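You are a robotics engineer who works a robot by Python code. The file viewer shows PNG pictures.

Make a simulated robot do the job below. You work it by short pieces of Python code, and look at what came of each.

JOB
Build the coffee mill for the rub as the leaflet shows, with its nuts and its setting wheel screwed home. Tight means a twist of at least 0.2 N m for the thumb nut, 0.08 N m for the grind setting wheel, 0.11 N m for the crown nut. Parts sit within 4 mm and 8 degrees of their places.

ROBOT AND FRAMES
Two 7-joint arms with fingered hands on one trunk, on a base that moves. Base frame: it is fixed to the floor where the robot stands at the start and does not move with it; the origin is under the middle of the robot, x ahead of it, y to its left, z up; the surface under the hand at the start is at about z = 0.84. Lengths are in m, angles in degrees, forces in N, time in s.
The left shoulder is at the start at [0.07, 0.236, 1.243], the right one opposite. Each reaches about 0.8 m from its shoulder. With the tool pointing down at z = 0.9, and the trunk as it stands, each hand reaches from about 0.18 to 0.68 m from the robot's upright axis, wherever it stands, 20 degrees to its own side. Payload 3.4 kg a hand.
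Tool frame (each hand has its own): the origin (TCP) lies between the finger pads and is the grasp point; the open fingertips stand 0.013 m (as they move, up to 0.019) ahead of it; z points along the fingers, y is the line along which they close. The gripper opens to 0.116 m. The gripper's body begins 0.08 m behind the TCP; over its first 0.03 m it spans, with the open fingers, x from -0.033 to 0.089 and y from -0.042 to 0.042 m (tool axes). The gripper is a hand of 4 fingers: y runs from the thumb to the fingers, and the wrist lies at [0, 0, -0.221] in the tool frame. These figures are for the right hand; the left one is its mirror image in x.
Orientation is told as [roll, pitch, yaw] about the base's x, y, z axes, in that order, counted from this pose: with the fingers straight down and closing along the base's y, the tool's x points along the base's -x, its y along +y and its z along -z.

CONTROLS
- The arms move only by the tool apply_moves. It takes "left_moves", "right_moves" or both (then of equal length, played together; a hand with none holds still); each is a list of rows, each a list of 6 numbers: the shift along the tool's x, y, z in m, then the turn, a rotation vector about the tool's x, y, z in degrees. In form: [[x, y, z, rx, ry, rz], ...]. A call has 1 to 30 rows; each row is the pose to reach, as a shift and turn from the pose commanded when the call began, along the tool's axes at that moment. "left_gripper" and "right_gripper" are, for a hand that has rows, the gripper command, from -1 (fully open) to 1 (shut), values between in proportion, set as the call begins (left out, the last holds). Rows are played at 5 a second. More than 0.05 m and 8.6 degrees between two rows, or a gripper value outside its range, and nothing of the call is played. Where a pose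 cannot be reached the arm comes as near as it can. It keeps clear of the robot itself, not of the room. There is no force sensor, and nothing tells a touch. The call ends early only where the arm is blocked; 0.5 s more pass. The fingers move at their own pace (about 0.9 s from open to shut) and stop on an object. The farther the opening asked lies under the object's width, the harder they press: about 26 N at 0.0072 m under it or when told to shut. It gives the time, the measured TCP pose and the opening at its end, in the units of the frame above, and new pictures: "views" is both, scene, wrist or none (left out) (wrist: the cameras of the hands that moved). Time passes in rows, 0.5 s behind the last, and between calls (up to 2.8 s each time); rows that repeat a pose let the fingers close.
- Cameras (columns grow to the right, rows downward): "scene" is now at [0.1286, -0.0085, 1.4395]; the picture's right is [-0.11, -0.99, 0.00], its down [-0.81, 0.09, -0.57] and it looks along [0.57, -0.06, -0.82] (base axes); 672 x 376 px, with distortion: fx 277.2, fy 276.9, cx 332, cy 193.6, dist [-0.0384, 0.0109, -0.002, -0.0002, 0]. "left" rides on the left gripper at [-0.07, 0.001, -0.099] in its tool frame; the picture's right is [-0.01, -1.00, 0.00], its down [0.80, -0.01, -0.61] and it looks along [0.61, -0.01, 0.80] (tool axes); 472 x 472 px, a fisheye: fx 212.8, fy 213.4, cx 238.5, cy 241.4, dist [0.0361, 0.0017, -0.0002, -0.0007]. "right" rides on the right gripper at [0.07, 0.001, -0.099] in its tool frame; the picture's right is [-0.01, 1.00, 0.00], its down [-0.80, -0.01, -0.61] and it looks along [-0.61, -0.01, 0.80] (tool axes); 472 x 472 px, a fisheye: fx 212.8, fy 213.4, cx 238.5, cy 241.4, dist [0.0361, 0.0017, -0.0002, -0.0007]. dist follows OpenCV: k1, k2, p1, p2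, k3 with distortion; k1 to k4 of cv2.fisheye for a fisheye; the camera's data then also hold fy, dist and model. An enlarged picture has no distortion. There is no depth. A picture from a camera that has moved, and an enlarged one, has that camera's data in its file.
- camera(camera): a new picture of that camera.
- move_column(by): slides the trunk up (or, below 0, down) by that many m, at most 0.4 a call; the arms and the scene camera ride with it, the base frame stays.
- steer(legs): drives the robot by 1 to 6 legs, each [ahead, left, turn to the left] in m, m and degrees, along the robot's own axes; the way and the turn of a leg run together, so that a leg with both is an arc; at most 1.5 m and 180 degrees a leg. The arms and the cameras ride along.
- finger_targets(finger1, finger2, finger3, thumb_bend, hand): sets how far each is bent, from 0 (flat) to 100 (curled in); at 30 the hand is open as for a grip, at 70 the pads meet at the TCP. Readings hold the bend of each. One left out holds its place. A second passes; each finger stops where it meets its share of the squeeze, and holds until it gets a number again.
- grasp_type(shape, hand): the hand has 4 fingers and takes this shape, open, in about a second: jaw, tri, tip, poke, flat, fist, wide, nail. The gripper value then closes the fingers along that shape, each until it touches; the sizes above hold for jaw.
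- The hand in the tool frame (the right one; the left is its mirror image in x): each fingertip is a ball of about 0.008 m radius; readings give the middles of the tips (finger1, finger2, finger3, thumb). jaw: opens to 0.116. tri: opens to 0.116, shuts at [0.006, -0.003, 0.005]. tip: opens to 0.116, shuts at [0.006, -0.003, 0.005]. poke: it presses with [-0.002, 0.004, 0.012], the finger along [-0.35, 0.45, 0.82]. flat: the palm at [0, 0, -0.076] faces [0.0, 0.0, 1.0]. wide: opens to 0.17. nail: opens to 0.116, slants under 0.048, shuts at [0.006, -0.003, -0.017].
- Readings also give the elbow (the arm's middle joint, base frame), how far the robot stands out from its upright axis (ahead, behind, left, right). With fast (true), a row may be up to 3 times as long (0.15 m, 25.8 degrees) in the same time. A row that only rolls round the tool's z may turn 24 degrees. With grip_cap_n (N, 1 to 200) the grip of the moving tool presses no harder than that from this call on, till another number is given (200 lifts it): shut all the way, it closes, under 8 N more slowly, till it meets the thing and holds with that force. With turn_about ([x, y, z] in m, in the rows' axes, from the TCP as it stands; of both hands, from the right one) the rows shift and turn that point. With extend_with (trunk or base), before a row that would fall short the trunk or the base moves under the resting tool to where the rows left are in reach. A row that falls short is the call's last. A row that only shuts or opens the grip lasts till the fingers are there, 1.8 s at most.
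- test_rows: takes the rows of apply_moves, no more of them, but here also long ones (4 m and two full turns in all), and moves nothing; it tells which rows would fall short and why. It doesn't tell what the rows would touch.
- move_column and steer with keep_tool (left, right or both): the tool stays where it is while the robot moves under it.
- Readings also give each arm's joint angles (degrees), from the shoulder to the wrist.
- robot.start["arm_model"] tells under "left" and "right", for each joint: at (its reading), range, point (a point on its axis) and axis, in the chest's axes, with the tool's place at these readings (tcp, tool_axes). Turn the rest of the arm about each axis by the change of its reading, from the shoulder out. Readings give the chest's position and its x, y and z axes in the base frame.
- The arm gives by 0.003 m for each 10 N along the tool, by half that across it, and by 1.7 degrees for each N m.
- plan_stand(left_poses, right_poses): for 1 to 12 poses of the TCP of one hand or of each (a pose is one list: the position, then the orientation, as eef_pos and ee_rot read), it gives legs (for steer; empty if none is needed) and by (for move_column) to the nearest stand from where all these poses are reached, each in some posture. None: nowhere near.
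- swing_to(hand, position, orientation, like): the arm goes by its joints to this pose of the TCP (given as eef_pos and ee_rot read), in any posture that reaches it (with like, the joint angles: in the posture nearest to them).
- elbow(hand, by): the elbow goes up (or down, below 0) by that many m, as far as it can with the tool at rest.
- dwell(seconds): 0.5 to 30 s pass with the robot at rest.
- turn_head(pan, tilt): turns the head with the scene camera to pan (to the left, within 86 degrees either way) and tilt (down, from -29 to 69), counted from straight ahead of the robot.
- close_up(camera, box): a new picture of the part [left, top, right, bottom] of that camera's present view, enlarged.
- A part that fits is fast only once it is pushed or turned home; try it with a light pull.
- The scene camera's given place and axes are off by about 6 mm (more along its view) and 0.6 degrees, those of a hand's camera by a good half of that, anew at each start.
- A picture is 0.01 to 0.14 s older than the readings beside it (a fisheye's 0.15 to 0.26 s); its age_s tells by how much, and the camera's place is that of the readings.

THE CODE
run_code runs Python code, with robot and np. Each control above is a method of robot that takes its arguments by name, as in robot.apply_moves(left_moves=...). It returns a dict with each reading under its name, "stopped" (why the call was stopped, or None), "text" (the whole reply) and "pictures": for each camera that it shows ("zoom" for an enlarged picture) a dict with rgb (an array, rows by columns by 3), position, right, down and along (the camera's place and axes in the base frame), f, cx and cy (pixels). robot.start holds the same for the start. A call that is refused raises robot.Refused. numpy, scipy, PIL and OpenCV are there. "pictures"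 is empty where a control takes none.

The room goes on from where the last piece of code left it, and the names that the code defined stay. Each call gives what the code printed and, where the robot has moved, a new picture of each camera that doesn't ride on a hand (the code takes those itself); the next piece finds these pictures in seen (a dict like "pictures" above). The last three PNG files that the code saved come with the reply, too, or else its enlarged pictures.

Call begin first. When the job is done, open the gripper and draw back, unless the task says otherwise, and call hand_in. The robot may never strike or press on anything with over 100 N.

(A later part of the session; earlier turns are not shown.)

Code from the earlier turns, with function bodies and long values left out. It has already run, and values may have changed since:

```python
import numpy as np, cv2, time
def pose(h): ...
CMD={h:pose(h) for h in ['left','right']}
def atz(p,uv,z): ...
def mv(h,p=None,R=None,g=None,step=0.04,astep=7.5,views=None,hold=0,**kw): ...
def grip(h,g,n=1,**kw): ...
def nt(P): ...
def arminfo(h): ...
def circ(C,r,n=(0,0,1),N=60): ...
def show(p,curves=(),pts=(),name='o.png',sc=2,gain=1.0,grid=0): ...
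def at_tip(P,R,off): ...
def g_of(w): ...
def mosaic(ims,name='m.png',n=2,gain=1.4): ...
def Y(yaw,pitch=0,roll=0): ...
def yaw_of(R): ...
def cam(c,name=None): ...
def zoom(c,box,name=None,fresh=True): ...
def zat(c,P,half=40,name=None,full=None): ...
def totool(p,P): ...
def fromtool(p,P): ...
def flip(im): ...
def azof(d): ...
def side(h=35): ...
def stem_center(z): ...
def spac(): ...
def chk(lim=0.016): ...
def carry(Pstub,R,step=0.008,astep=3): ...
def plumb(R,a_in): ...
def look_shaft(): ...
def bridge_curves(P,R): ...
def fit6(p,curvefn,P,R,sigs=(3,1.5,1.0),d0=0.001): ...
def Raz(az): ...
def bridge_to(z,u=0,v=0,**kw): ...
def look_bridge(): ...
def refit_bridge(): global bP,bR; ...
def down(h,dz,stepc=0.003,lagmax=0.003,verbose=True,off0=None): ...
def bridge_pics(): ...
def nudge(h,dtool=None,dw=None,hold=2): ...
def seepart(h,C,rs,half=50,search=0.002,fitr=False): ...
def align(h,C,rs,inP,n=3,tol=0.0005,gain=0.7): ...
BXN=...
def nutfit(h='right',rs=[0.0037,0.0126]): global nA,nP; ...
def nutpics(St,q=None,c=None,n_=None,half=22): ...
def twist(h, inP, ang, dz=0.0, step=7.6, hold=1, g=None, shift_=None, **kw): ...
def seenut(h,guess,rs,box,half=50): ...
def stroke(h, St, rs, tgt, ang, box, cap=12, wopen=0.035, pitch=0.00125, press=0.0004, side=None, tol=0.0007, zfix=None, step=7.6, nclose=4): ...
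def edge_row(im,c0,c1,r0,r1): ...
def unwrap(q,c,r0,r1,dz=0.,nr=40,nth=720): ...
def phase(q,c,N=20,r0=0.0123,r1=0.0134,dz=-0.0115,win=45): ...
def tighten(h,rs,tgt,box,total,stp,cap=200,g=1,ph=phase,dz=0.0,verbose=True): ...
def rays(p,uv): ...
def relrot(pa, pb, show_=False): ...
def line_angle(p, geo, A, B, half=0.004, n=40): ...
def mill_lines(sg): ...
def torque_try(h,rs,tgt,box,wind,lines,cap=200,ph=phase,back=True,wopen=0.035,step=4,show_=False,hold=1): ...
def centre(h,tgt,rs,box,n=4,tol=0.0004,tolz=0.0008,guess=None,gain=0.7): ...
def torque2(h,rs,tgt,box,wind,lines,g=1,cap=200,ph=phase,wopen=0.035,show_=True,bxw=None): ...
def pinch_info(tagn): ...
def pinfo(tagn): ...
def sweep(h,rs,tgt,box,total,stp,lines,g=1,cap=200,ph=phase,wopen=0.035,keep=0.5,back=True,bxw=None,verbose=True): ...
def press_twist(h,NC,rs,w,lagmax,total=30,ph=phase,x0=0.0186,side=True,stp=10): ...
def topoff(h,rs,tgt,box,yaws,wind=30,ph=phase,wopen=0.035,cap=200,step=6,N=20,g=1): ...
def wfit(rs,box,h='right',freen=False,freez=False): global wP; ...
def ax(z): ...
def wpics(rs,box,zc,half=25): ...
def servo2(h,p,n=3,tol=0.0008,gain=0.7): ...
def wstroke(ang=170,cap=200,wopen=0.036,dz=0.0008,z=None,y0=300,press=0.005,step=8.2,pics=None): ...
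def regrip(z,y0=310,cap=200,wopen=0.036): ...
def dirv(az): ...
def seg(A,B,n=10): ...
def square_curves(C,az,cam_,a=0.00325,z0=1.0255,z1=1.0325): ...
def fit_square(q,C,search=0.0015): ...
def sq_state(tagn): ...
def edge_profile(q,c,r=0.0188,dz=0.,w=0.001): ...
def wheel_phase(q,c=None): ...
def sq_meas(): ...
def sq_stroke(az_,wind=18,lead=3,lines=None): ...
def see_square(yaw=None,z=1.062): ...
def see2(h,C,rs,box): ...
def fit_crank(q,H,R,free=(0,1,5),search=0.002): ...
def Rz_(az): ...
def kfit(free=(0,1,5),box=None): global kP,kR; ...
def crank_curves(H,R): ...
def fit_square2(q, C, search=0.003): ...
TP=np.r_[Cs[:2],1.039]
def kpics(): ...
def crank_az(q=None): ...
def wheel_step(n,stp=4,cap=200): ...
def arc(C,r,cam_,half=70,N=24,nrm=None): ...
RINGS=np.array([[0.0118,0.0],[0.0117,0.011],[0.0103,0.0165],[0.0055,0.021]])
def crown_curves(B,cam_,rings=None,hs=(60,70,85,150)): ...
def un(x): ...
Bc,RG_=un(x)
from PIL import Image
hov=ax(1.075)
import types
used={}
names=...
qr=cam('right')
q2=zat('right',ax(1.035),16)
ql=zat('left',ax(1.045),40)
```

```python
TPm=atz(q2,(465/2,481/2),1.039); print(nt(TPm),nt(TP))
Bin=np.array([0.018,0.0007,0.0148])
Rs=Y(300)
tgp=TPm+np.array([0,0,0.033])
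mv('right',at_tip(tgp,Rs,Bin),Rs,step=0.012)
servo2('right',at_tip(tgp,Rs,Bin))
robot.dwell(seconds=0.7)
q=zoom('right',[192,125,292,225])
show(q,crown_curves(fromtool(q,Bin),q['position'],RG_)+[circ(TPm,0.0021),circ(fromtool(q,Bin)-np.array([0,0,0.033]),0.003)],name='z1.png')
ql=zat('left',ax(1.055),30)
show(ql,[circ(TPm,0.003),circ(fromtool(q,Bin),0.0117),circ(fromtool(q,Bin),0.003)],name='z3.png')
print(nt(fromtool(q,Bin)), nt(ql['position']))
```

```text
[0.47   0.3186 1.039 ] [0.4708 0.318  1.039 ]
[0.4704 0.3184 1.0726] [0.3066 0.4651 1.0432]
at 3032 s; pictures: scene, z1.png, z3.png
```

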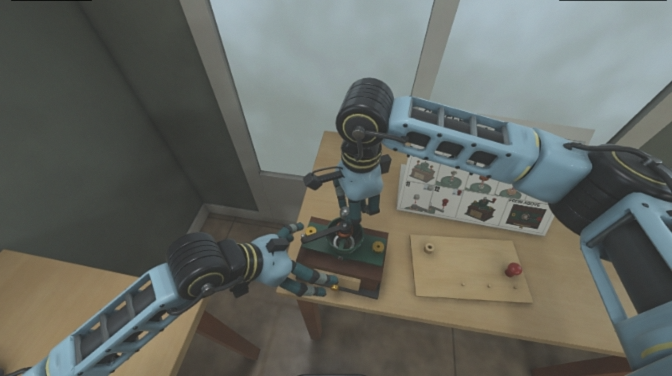

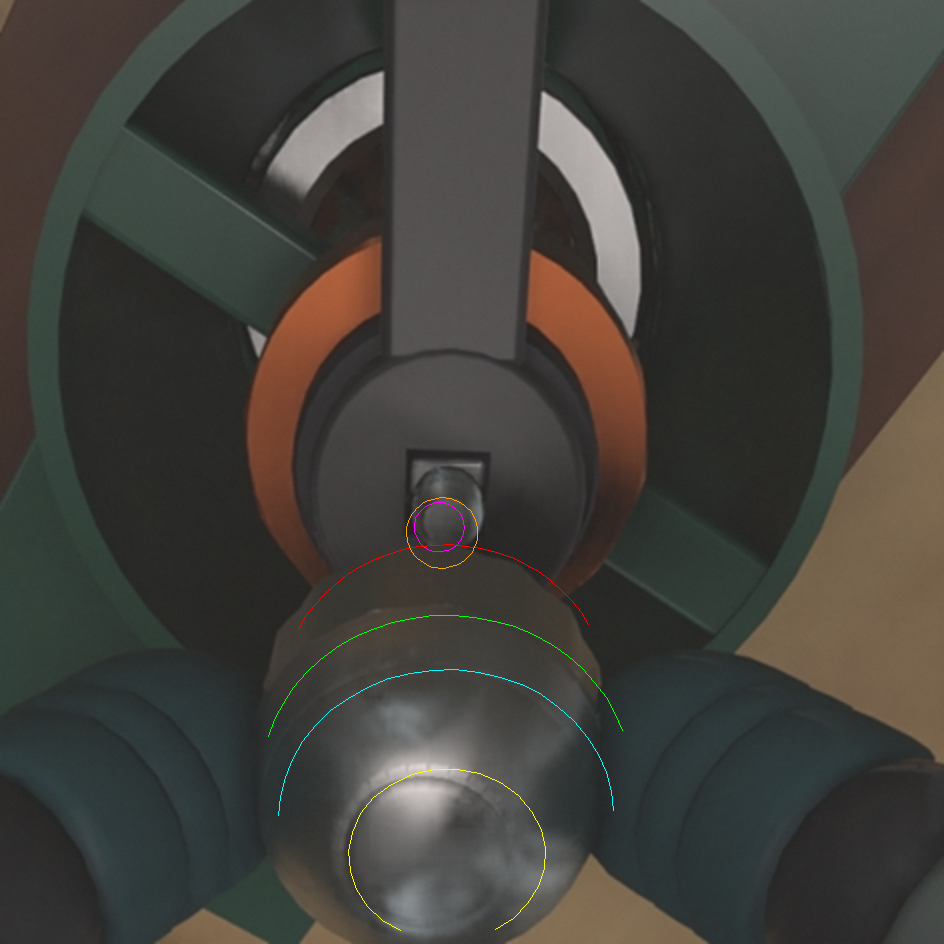

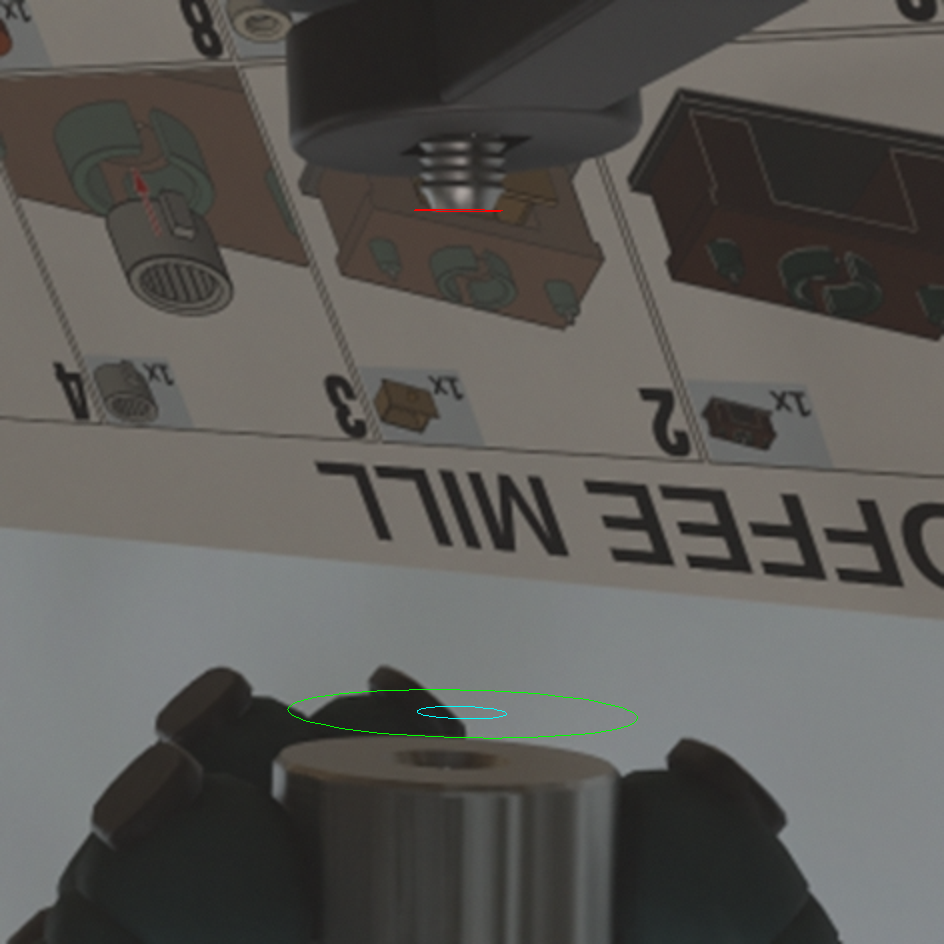

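```python
def ray_tool(q,uv,zt):
    a=totool(q,q['position']); b=totool(q,atz(q,uv,1.0))
    return a+(b-a)*(zt-a[2])/(b[2]-a[2])
Bin=np.array([0.0185,0.0000,0.0135])
tt=ray_tool(q,(441/2,524/2),0.0503); print('tip in tool',tt)
TPr=fromtool(q,tt); print(nt(TPr))
tgp=TPr+np.array([0,0,0.003])
mv('right',at_tip(tgp,Rs,Bin),Rs,step=0.008)
servo2('right',at_tip(tgp,Rs,Bin),tol=0.0005)
robot.dwell(seconds=0.7)
q=zoom('right',BXN)
show(q,crown_curves(fromtool(q,Bin),q['position'],RG_)+[circ(TPr-np.array([0,0,0.021]),0.019)],name='z1.png')
ql=zat('left',ax(1.04),24)
Image.fromarray(flip(ql['rgb'])).resize((944,944),Image.BICUBIC).save('z3.png')
qs=zat('scene',ax(1.04),20); Image.fromarray(qs['rgb']).save('z4.png')
print(nt(fromtool(q,Bin)))
```

```text
tip in tool [0.0179 0.0005 0.0503]
[0.4704 0.3183 1.0371]
[0.4703 0.3182 1.0398]
at 3035 s; pictures: scene, z1.png, z3.png, z4.png
```

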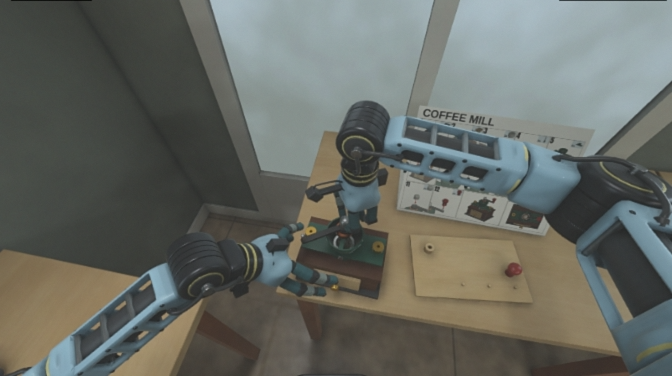

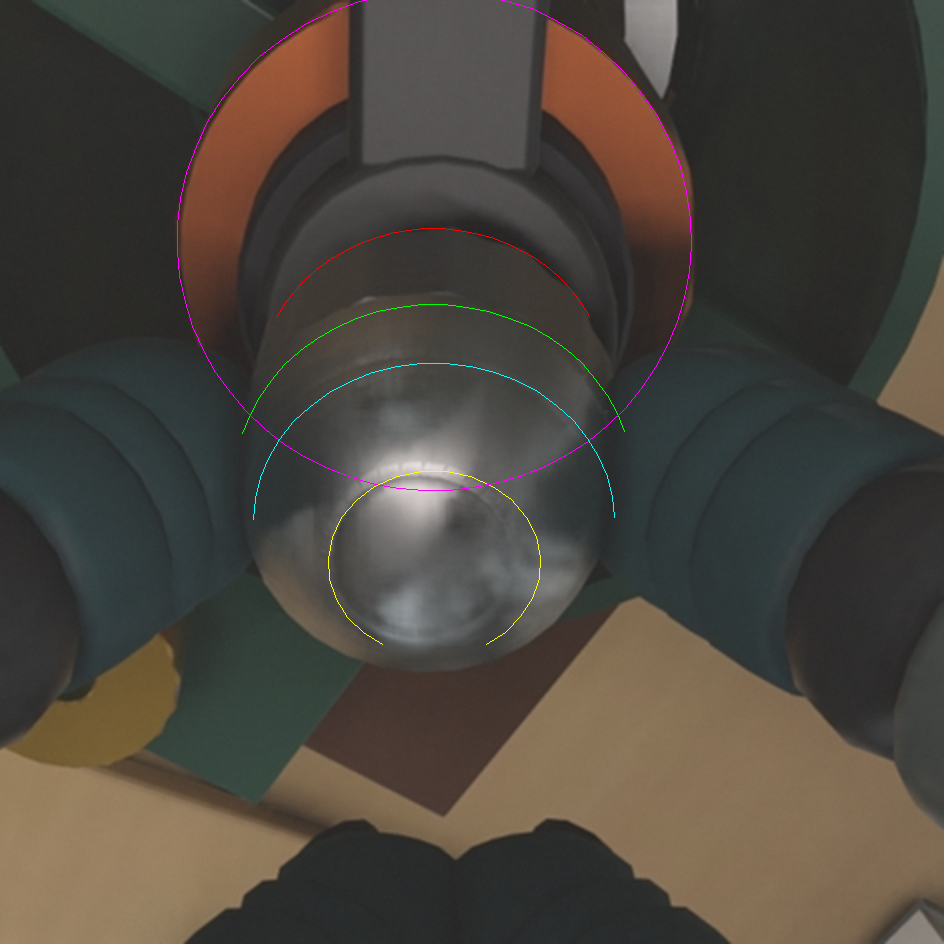

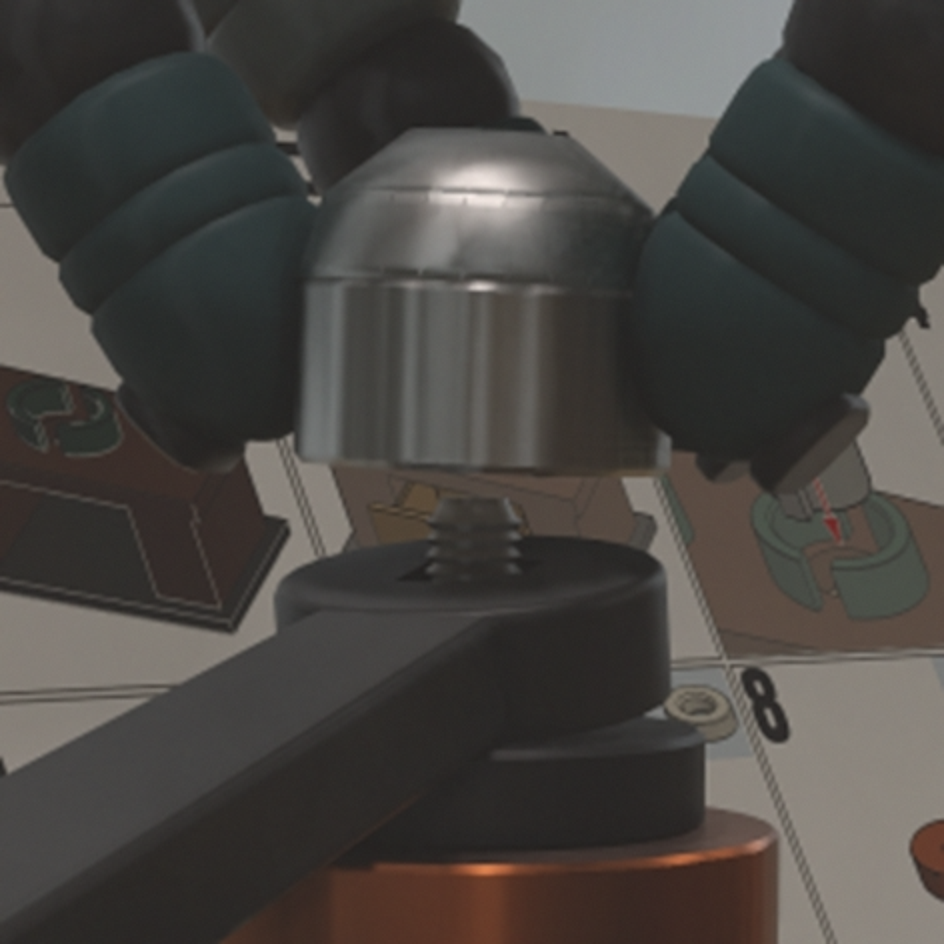

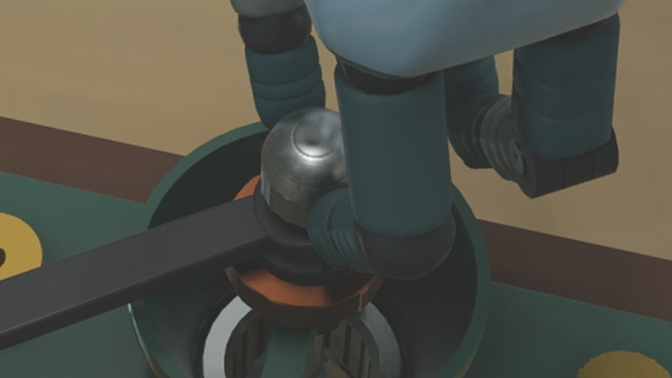

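```python
def side(name='z3.png',half=24,z=1.04):
    ql=zat('left',ax(z),half)
    im=flip(ql['rgb'])
    if name: Image.fromarray(im).resize((944,944),Image.BICUBIC).save(name)
    return im
nudge('right',dw=0.0006*dirv(45))
robot.dwell(seconds=0.6)
i0=side(None)
p0=pose('right')[0].copy(); off0=pose('right')[0][2]-CMD['right'][0][2]
print(p0,off0)
ims_=[i0]
for k in range(3):
    nudge('right',dw=np.array([0,0,-0.0014]))
    robot.dwell(seconds=0.6)
    ims_.append(side(None))
    print(np.round((pose('right')[0]-p0)*1e3,2), round((pose('right')[0][2]-CMD['right'][0][2]-off0)*1e3,2))
mosaic(ims_,'m.png')
```

```text
[0.5561 0.1096 1.0536] 8.881714803621321e-07
[ 0.7 -0.3 -1.3] 0.1
[-0.3 -0.1 -3.4] -0.6
[-0.3 -0.1 -3.4] 0.8
at 3043 s; pictures: scene, m.png
```

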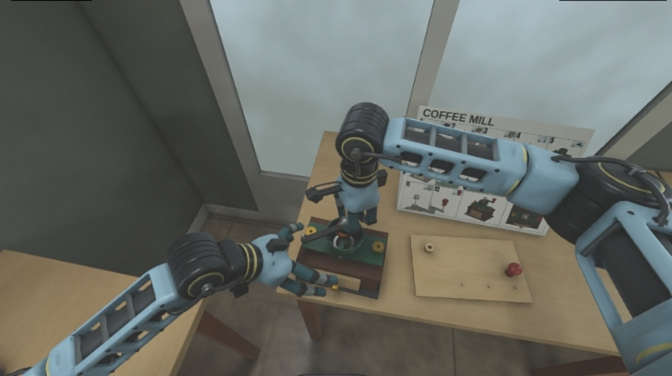

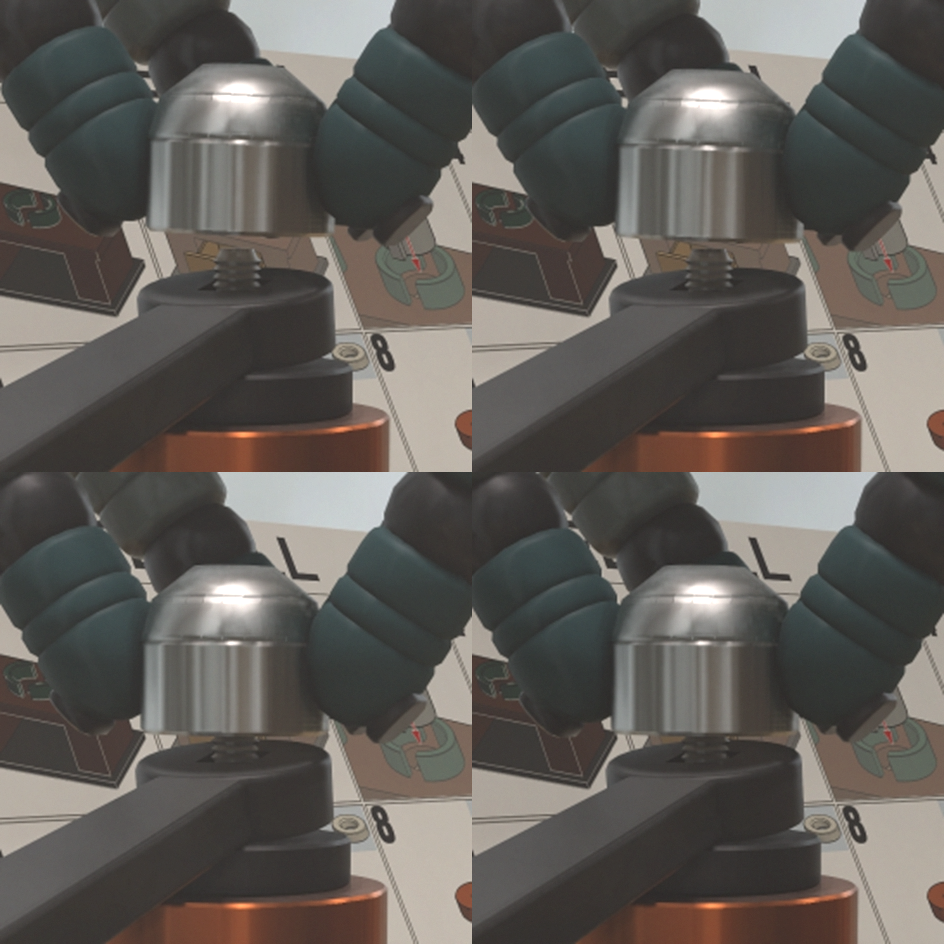

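```python
ims_=[]
nudge('right',dw=np.array([0,0,-0.0005]))
for k in range(4):
    twist('right',Bin,-35,dz=-0.00015,step=7)
    robot.dwell(seconds=0.6)
    ims_.append(side(None))
    p,R=pose('right')
    print(round(yaw_of(R),1), nt(p+R@Bin), round((p[2]-CMD['right'][0][2])*1e3,2))
mosaic(ims_,'m.png')
q=zoom('right',BXN); show(q,crown_curves(fromtool(q,Bin),q['position'],RG_),name='z1.png')
```

```text
-95.0 [0.469  0.3182 1.0374] 1.85
-129.8 [0.4709 0.3182 1.0355] -0.2
195.1 [0.4704 0.3174 1.0367] 0.85
160.0 [0.4704 0.3192 1.0356] -0.4
at 3054 s; pictures: scene, m.png, z1.png
```

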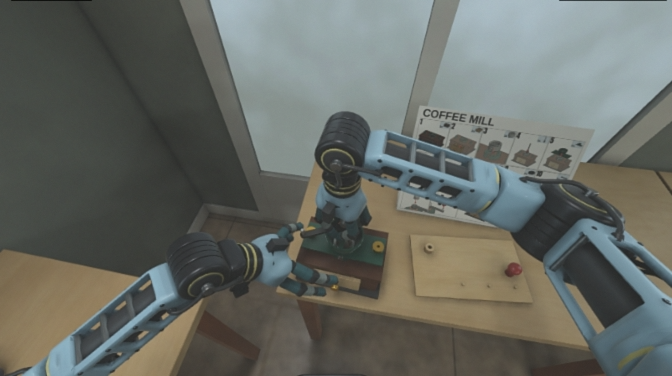

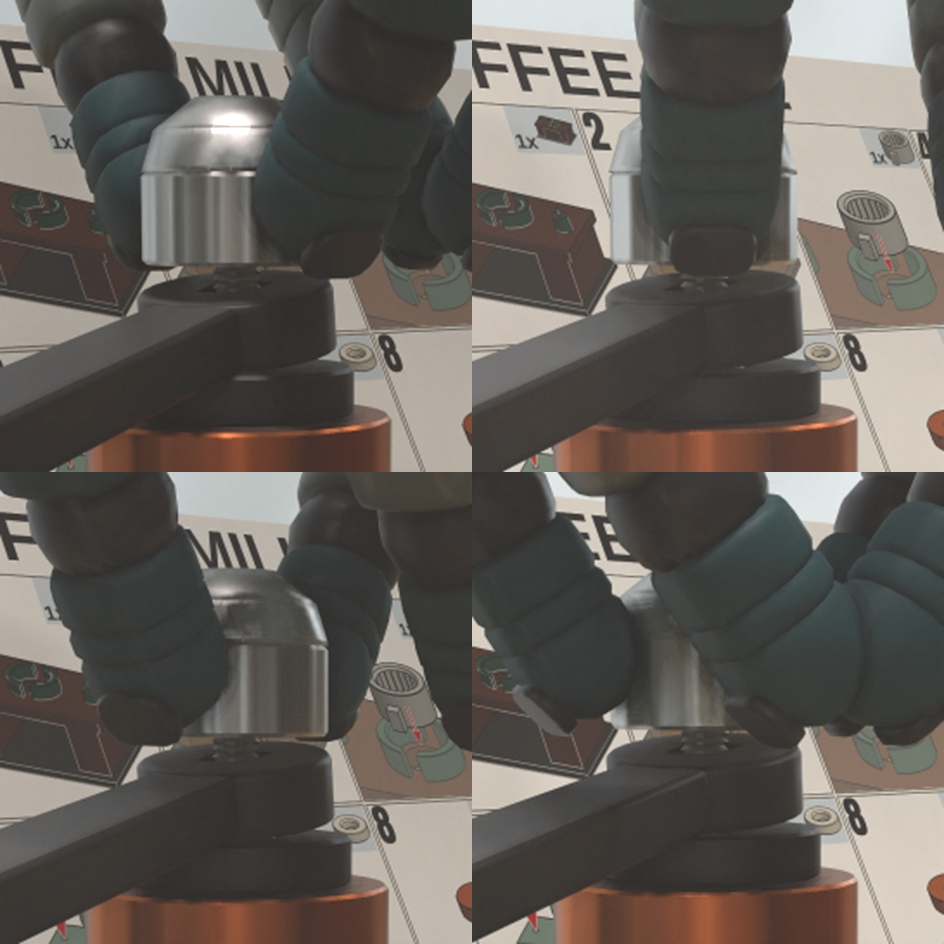

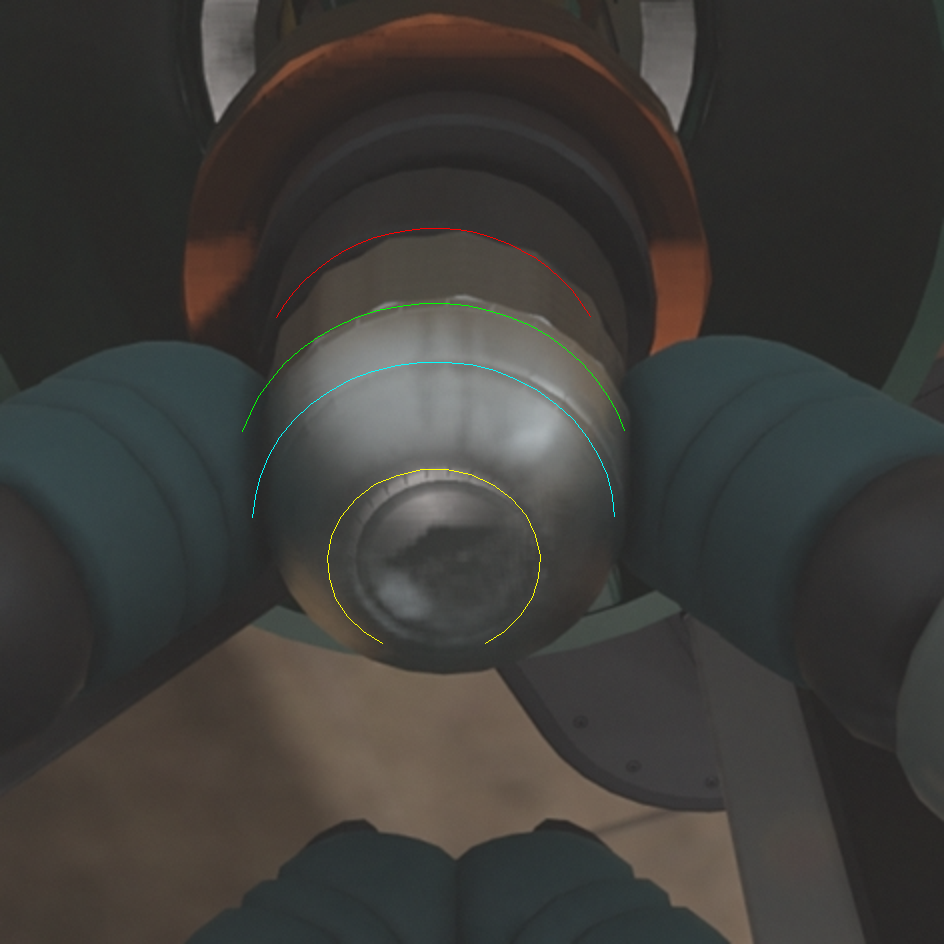

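```python
robot.dwell(seconds=0.5)
side('z3.png',half=16,z=1.036)
qs=zat('scene',ax(1.03),35); Image.fromarray(qs['rgb']).save('z4.png')
p,R=pose('right'); print(nt(p+R@Bin), (p-CMD['right'][0])*1e3)
```

```text
[0.4704 0.3192 1.0356] [-0.2463  0.6453 -0.3991]
at 3054 s; pictures: scene, z3.png, z4.png
```

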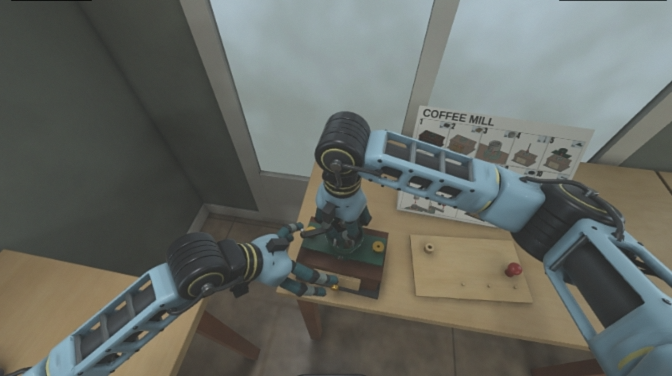

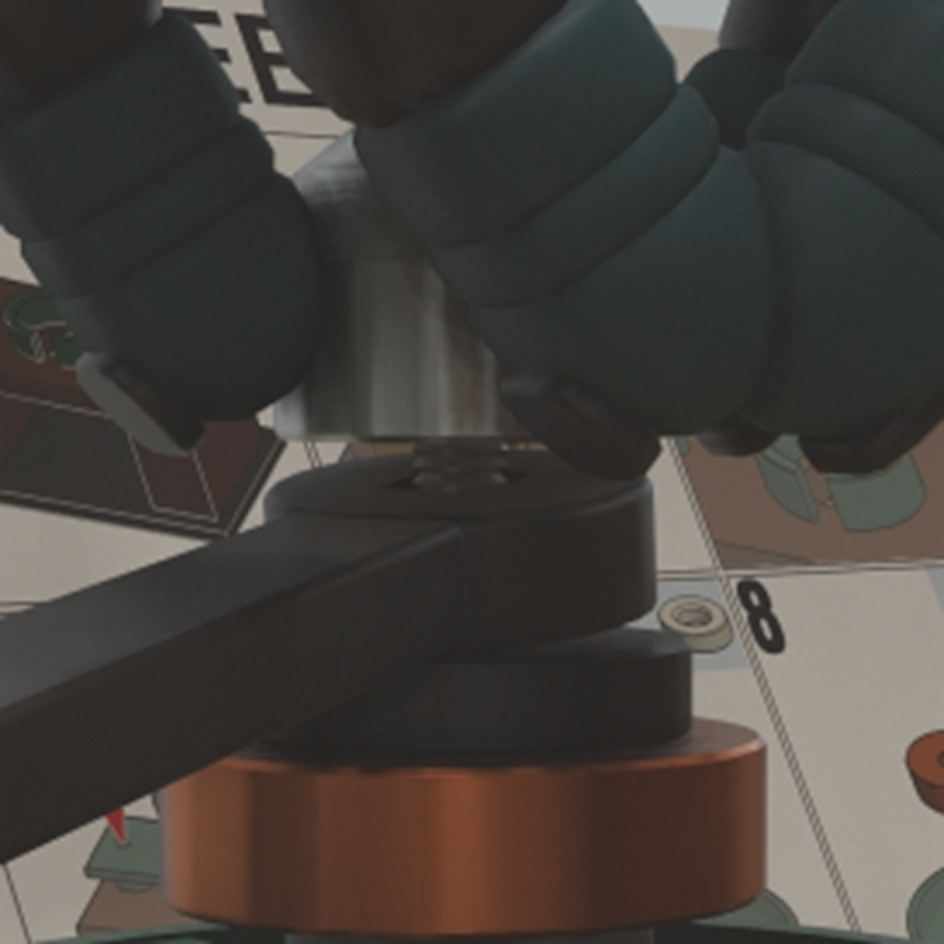

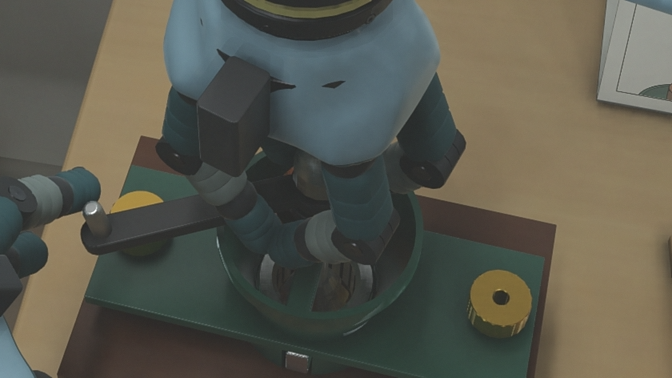

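```python
ims_=[]
nudge('right',dw=np.array([0,0,-0.002]))
robot.dwell(seconds=0.5)
ims_.append(side(None,16,1.036))
p,R=pose('right'); print(round(yaw_of(R),1), nt(p+R@Bin), round((p[2]-CMD['right'][0][2])*1e3,2))
for k in range(3):
    twist('right',Bin,-42,dz=-0.00015,step=7)
    robot.dwell(seconds=0.6)
    ims_.append(side(None,16,1.036))
    p,R=pose('right')
    print(round(yaw_of(R),1), nt(p+R@Bin), round((p[2]-CMD['right'][0][2])*1e3,2))
mosaic(ims_,'m.png')
q=zoom('right',BXN); show(q,crown_curves(fromtool(q,Bin),q['position'],RG_),name='z1.png')
print(arminfo('right'))
```

```text
160.1 [0.4716 0.3193 1.0359] 1.8
117.9 [0.4704 0.3187 1.0347] 0.55
76.4 [0.4697 0.318  1.0354] 1.1
34.1 [0.47   0.3174 1.0356] 1.25
tcp [0.4852 0.3278 1.0492] wrist [0.4827 0.3285 1.2708] elbow [0.4033 0.0389 1.218 ] clr 0.372 [63.4, 18.0, -69.7, 94.5, -115.4, 102.3, 135.4]
None
at 3064 s; pictures: scene, m.png, z1.png
```

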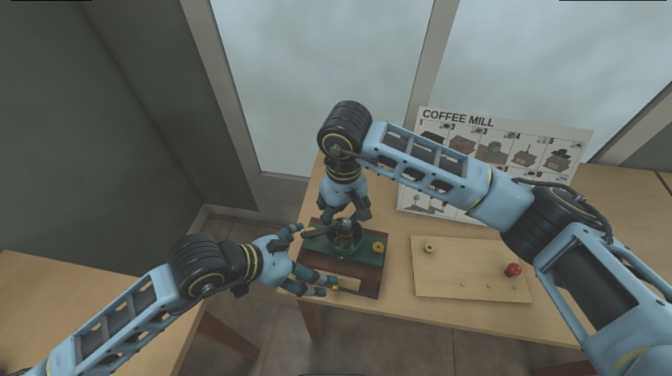

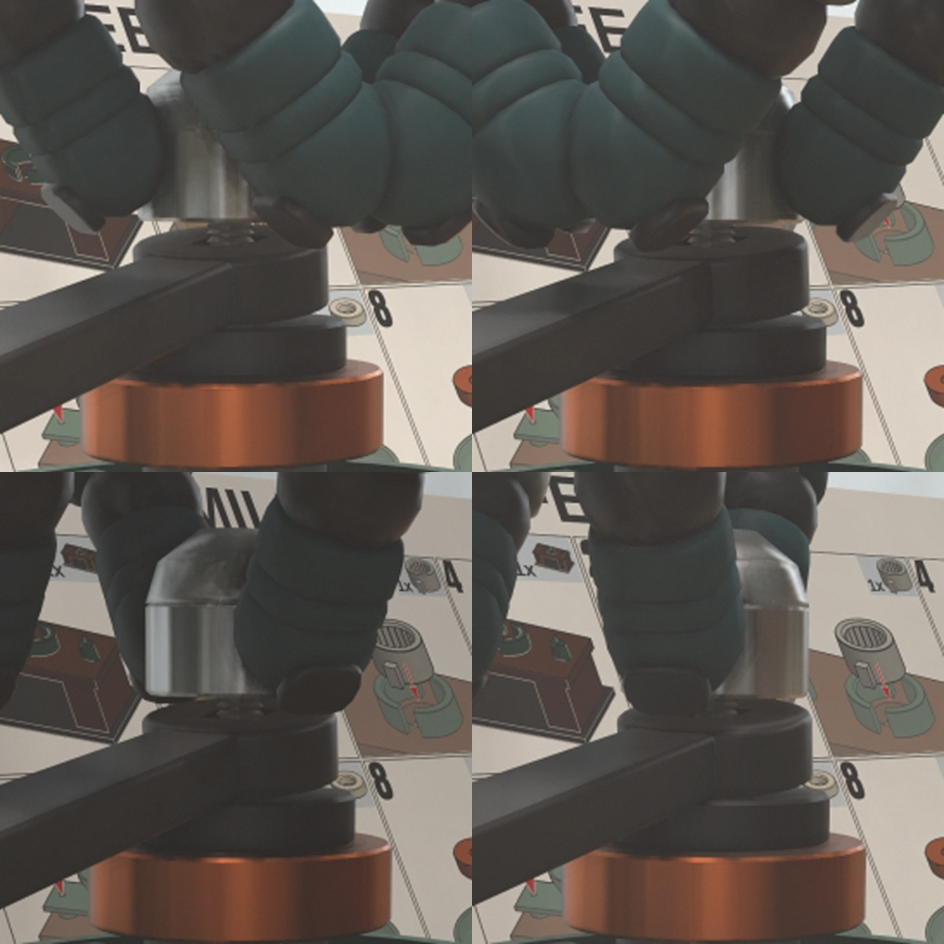

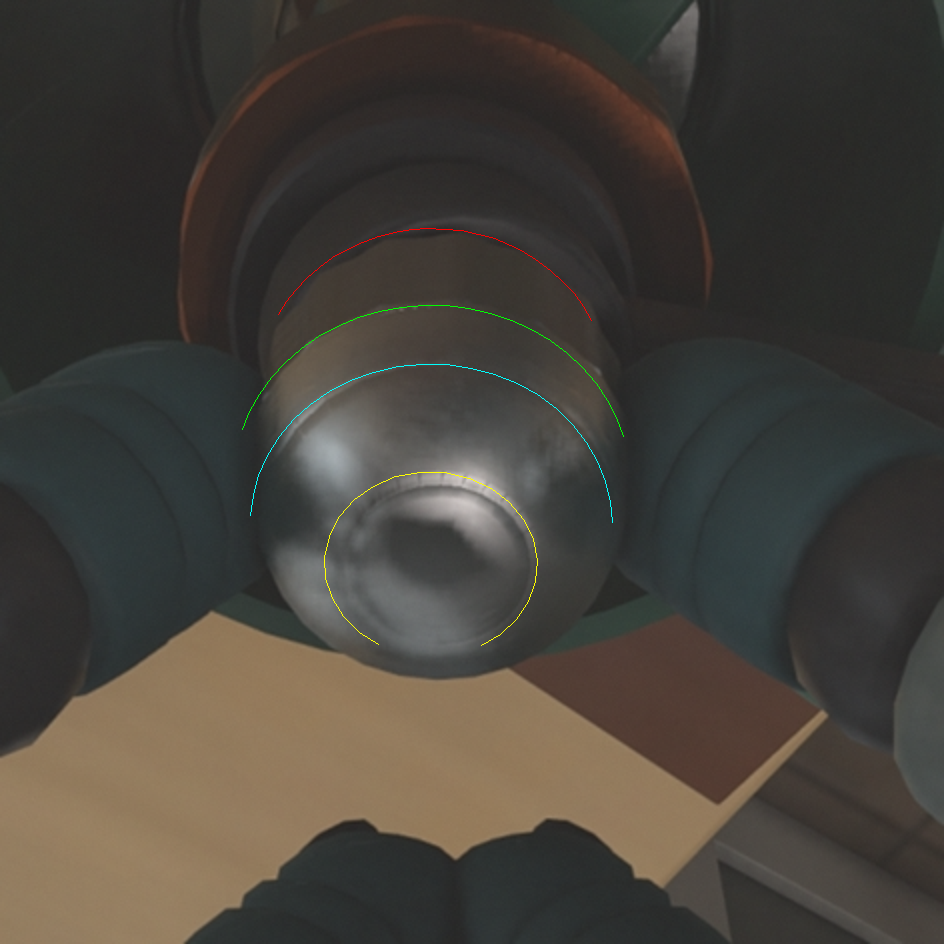

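```python
ims_=[side(None,16,1.036)]
for k in range(2):
    nudge('right',dw=np.array([0,0,0.0017]))
    robot.dwell(seconds=0.6)
    ims_.append(side(None,16,1.036))
    p,R=pose('right'); print(round(yaw_of(R),1), nt(p+R@Bin), round((p[2]-CMD['right'][0][2])*1e3,2))
nudge('right',dw=np.array([0,0,-0.0022]))
robot.dwell(seconds=0.6)
ims_.append(side(None,16,1.036))
p,R=pose('right'); print(round(yaw_of(R),1), nt(p+R@Bin), round((p[2]-CMD['right'][0][2])*1e3,2))
mosaic(ims_,'m.png')
```

```text
34.1 [0.4708 0.3175 1.0349] -1.15
34.1 [0.4701 0.3181 1.0374] -0.35
34.1 [0.4702 0.3178 1.0361] 0.55
at 3070 s; pictures: scene, m.png
```

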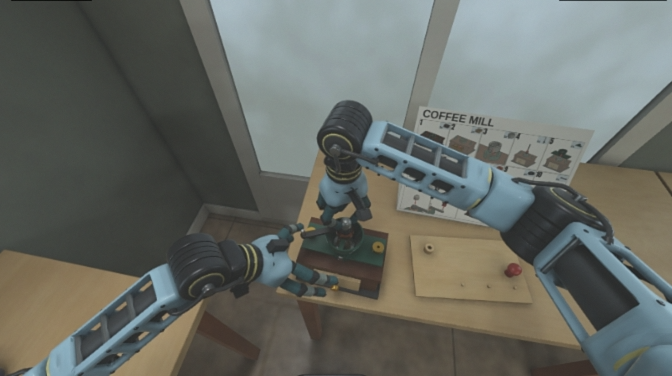

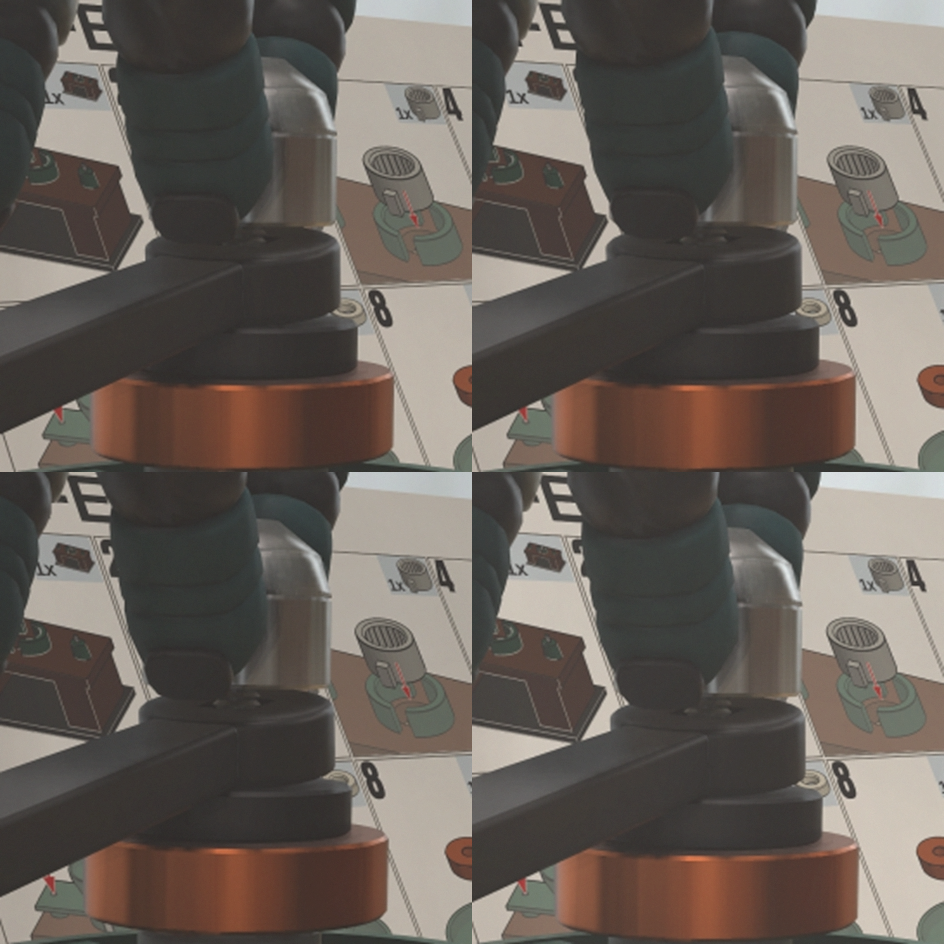

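```python
grip('right',g_of(0.036),3)
nudge('right',dw=np.array([0,0,0.002]))
twist('right',Bin,+276,step=12) if False else None
try:
    twist('right',Bin,+276,step=8.4)
except Exception as e:
    print('ERR',e)
robot.dwell(seconds=0.6)
p,R=pose('right'); print(round(yaw_of(R),1), nt(p+R@Bin), nt(CMD['right'][0]+CMD['right'][1]@Bin))
q=zoom('right',BXN); 
Bw=TPr+np.array([0,0,-0.0022])
show(q,crown_curves(Bw,q['position'],RG_)+[circ(TPr-np.array([0,0,0.021]),0.019)],name='z1.png')
print(totool(q,Bw))
side('z3.png',16,1.036)
print(arminfo('right'))
```

```text
ERR 
34.0 [0.4696 0.3176 1.0382] [0.4708 0.3187 1.0376]
[0.0178 0.0005 0.0165]
tcp [0.4848 0.328  1.0518] wrist [0.481  0.3278 1.2741] elbow [0.4029 0.0384 1.2192] clr 0.375 [63.6, 18.0, -69.5, 94.8, -115.1, 102.7, 135.7]
None
at 3074 s; pictures: scene, z1.png, z3.png
```

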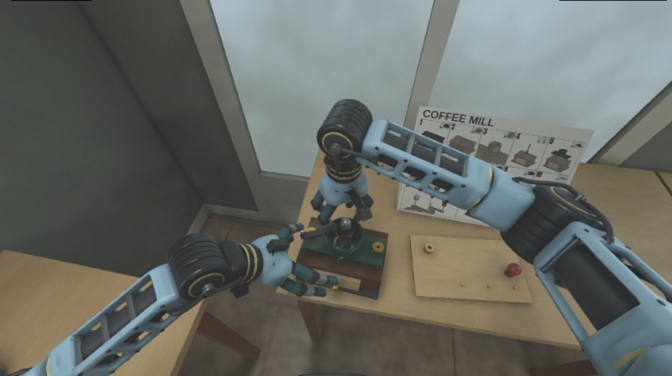

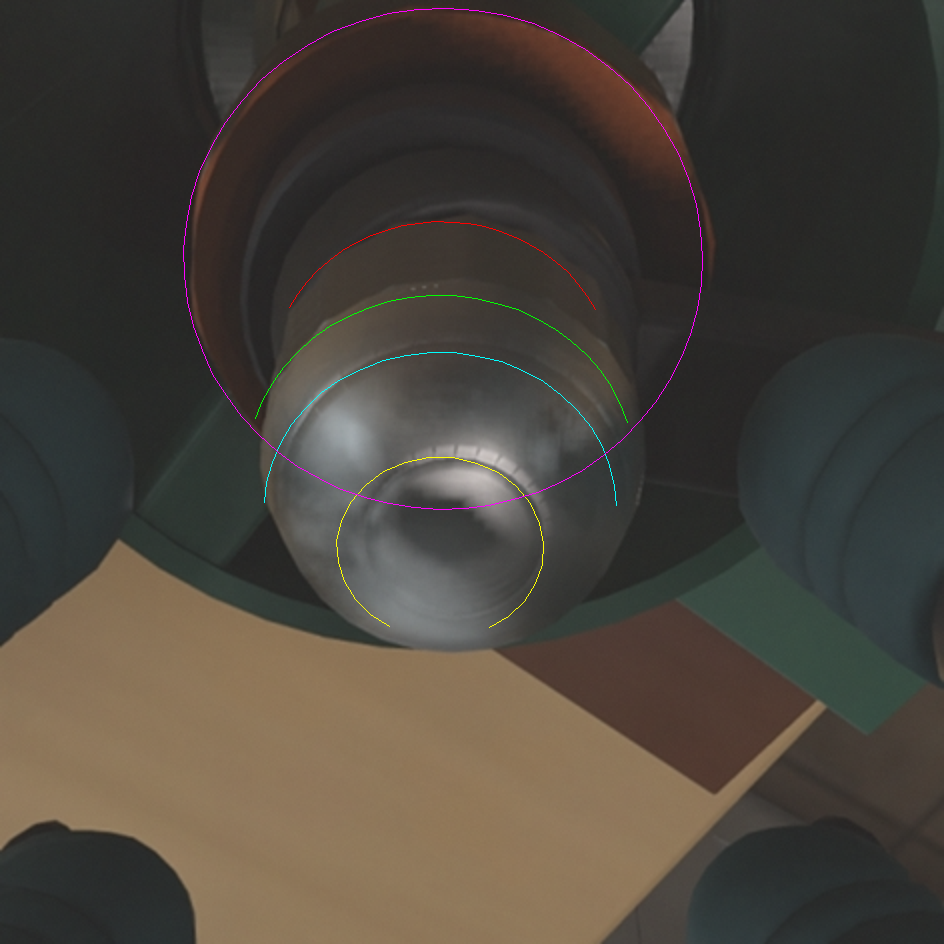

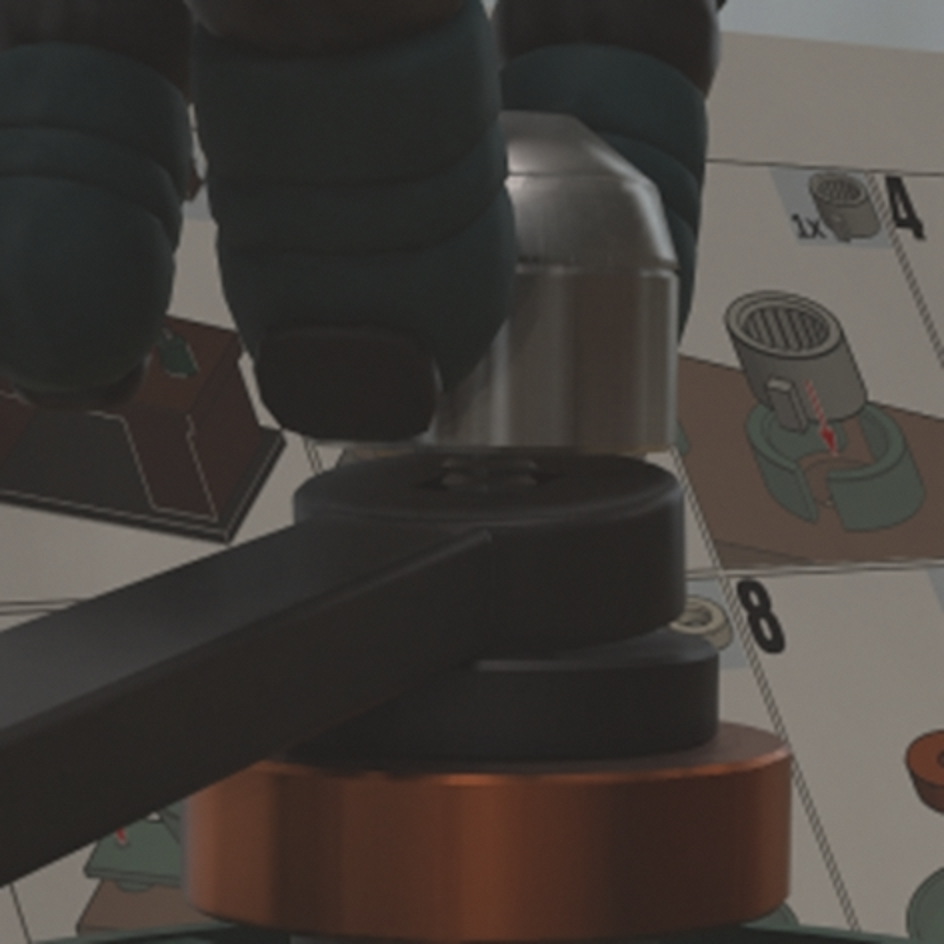

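```python
def cr_look(tag,Bz=1.0349):
    robot.dwell(seconds=0.6)
    p,R=pose('right'); print(tag,round(yaw_of(R),1), nt(p+R@Bin), nt(CMD['right'][0]+CMD['right'][1]@Bin))
    q=zoom('right',BXN)
    Bw=TPr.copy(); Bw[2]=Bz
    show(q,crown_curves(Bw,q['position'],RG_)+[circ(TPr-np.array([0,0,0.021]),0.019)],name='z1.png')
    print('nut in tool',totool(q,Bw))
    return q
twist('right',Bin,+138,step=7.6,hold=0); twist('right',Bin,+138,step=7.6)
nudge('right',dw=np.array([0,0,-0.001]))
q=cr_look('start')
side('z3.png',16,1.036)
print(arminfo('right'))
```

```text
start -49.9 [0.4697 0.3185 1.0357] [0.4708 0.3187 1.0366]
nut in tool [0.0184 0.0004 0.0148]
tcp [0.4816 0.3043 1.0492] wrist [0.4793 0.303  1.2725] elbow [0.4189 0.0046 1.2869] clr 0.375 [80.4, 26.2, -89.1, 99.6, -99.2, 88.1, -136.1]
None
at 3085 s; pictures: scene, z1.png, z3.png
```

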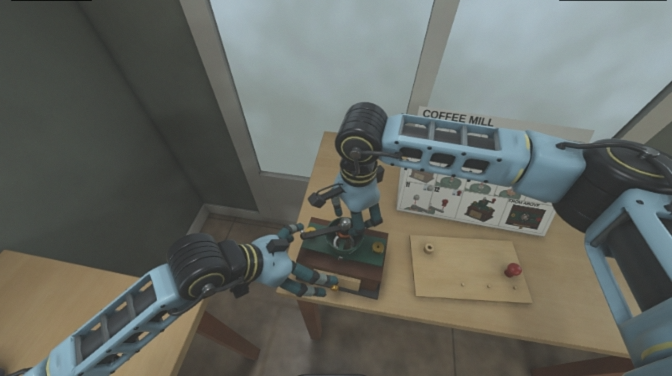

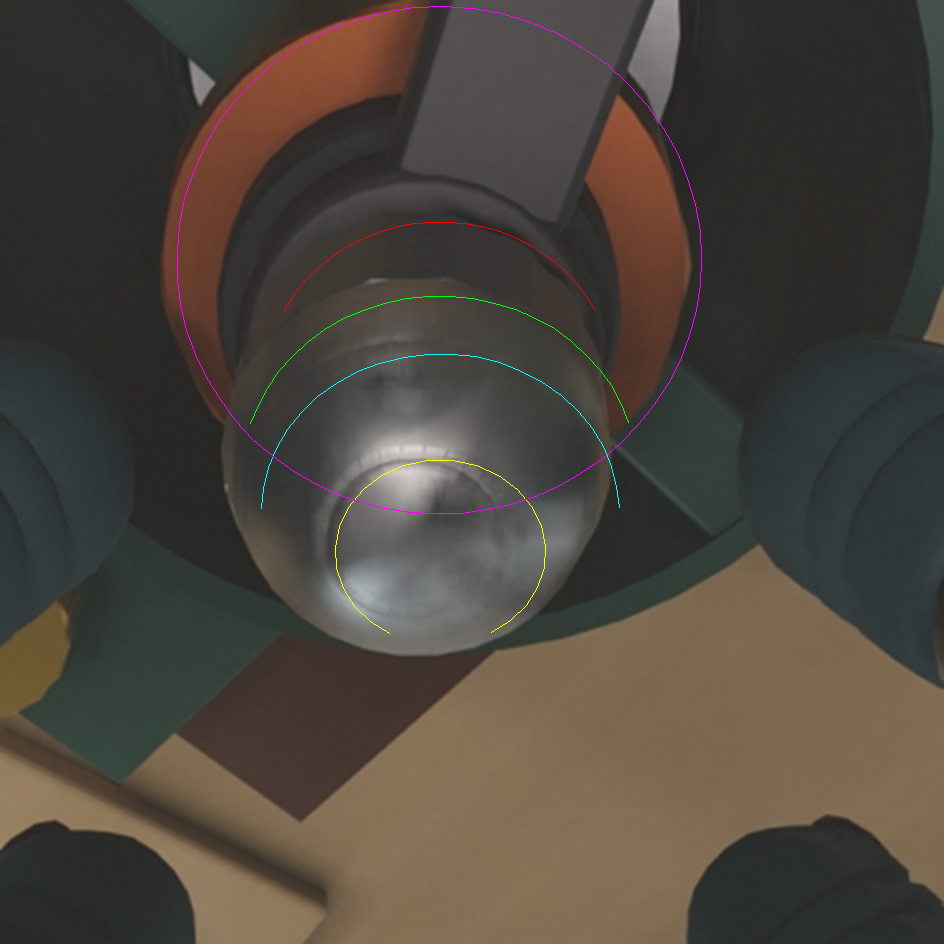

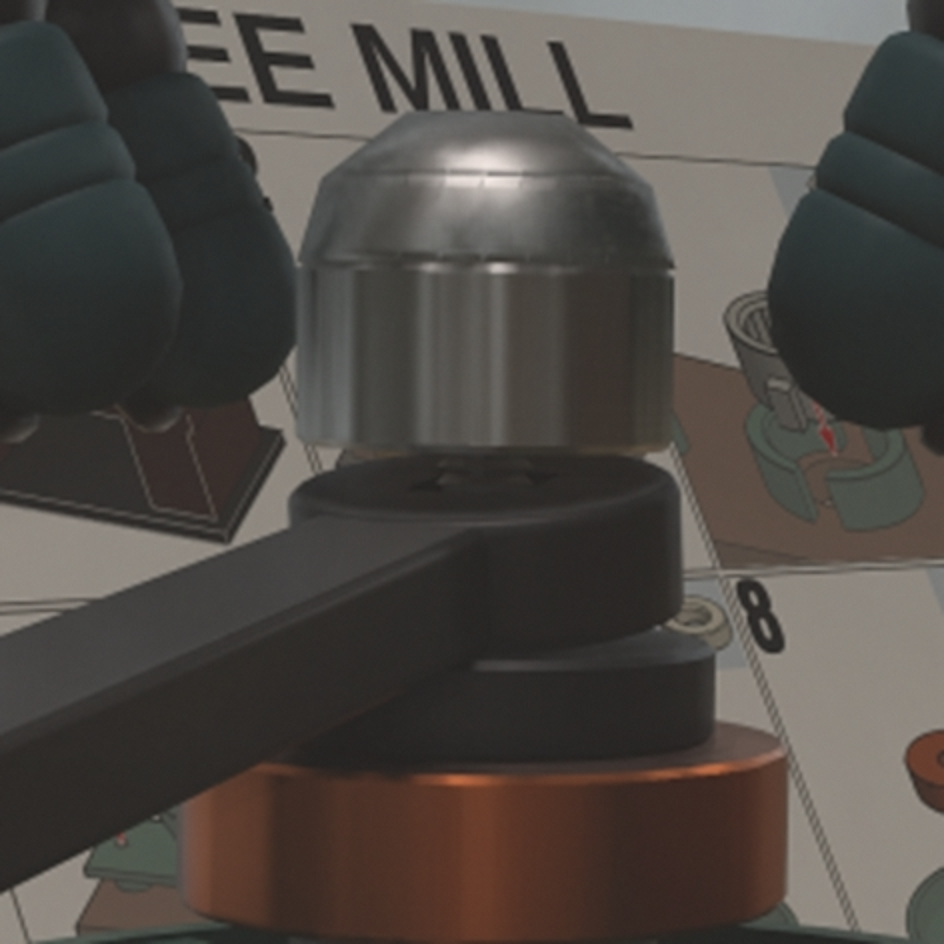

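```python
def cr_stroke(ang=276,cap=10,dz=-0.001,parts=3):
    ims_=[]
    grip('right',1,4,grip_cap_n=cap)
    robot.dwell(seconds=0.5)
    ims_.append(side(None,16,1.036))
    for k in range(parts):
        twist('right',Bin,-ang/parts,dz=dz/parts,step=7.6)
        robot.dwell(seconds=0.5)
        ims_.append(side(None,16,1.036))
        p,R=pose('right')
        print(round(yaw_of(R)%360,1), nt(p+R@Bin), round((p[2]-CMD['right'][0][2])*1e3,2))
    mosaic(ims_,'m.png')
    q=zoom('right',BXN); show(q,crown_curves(fromtool(q,Bin),q['position'],RG_),name='z1.png')
nudge('right',dtool=np.array([0.0002,-0.0006,0]))
cr_stroke()
qs=zat('scene',ax(1.03)+0.04*dirv(110),35); Image.fromarray(qs['rgb']).save('z4.png')
```

```text
217.9 [0.4704 0.3182 1.0361] -0.88
126.0 [0.4699 0.3172 1.0369] -0.42
34.0 [0.4705 0.3176 1.0388] 1.25
at 3102 s; pictures: scene, m.png, z1.png, z4.png
```

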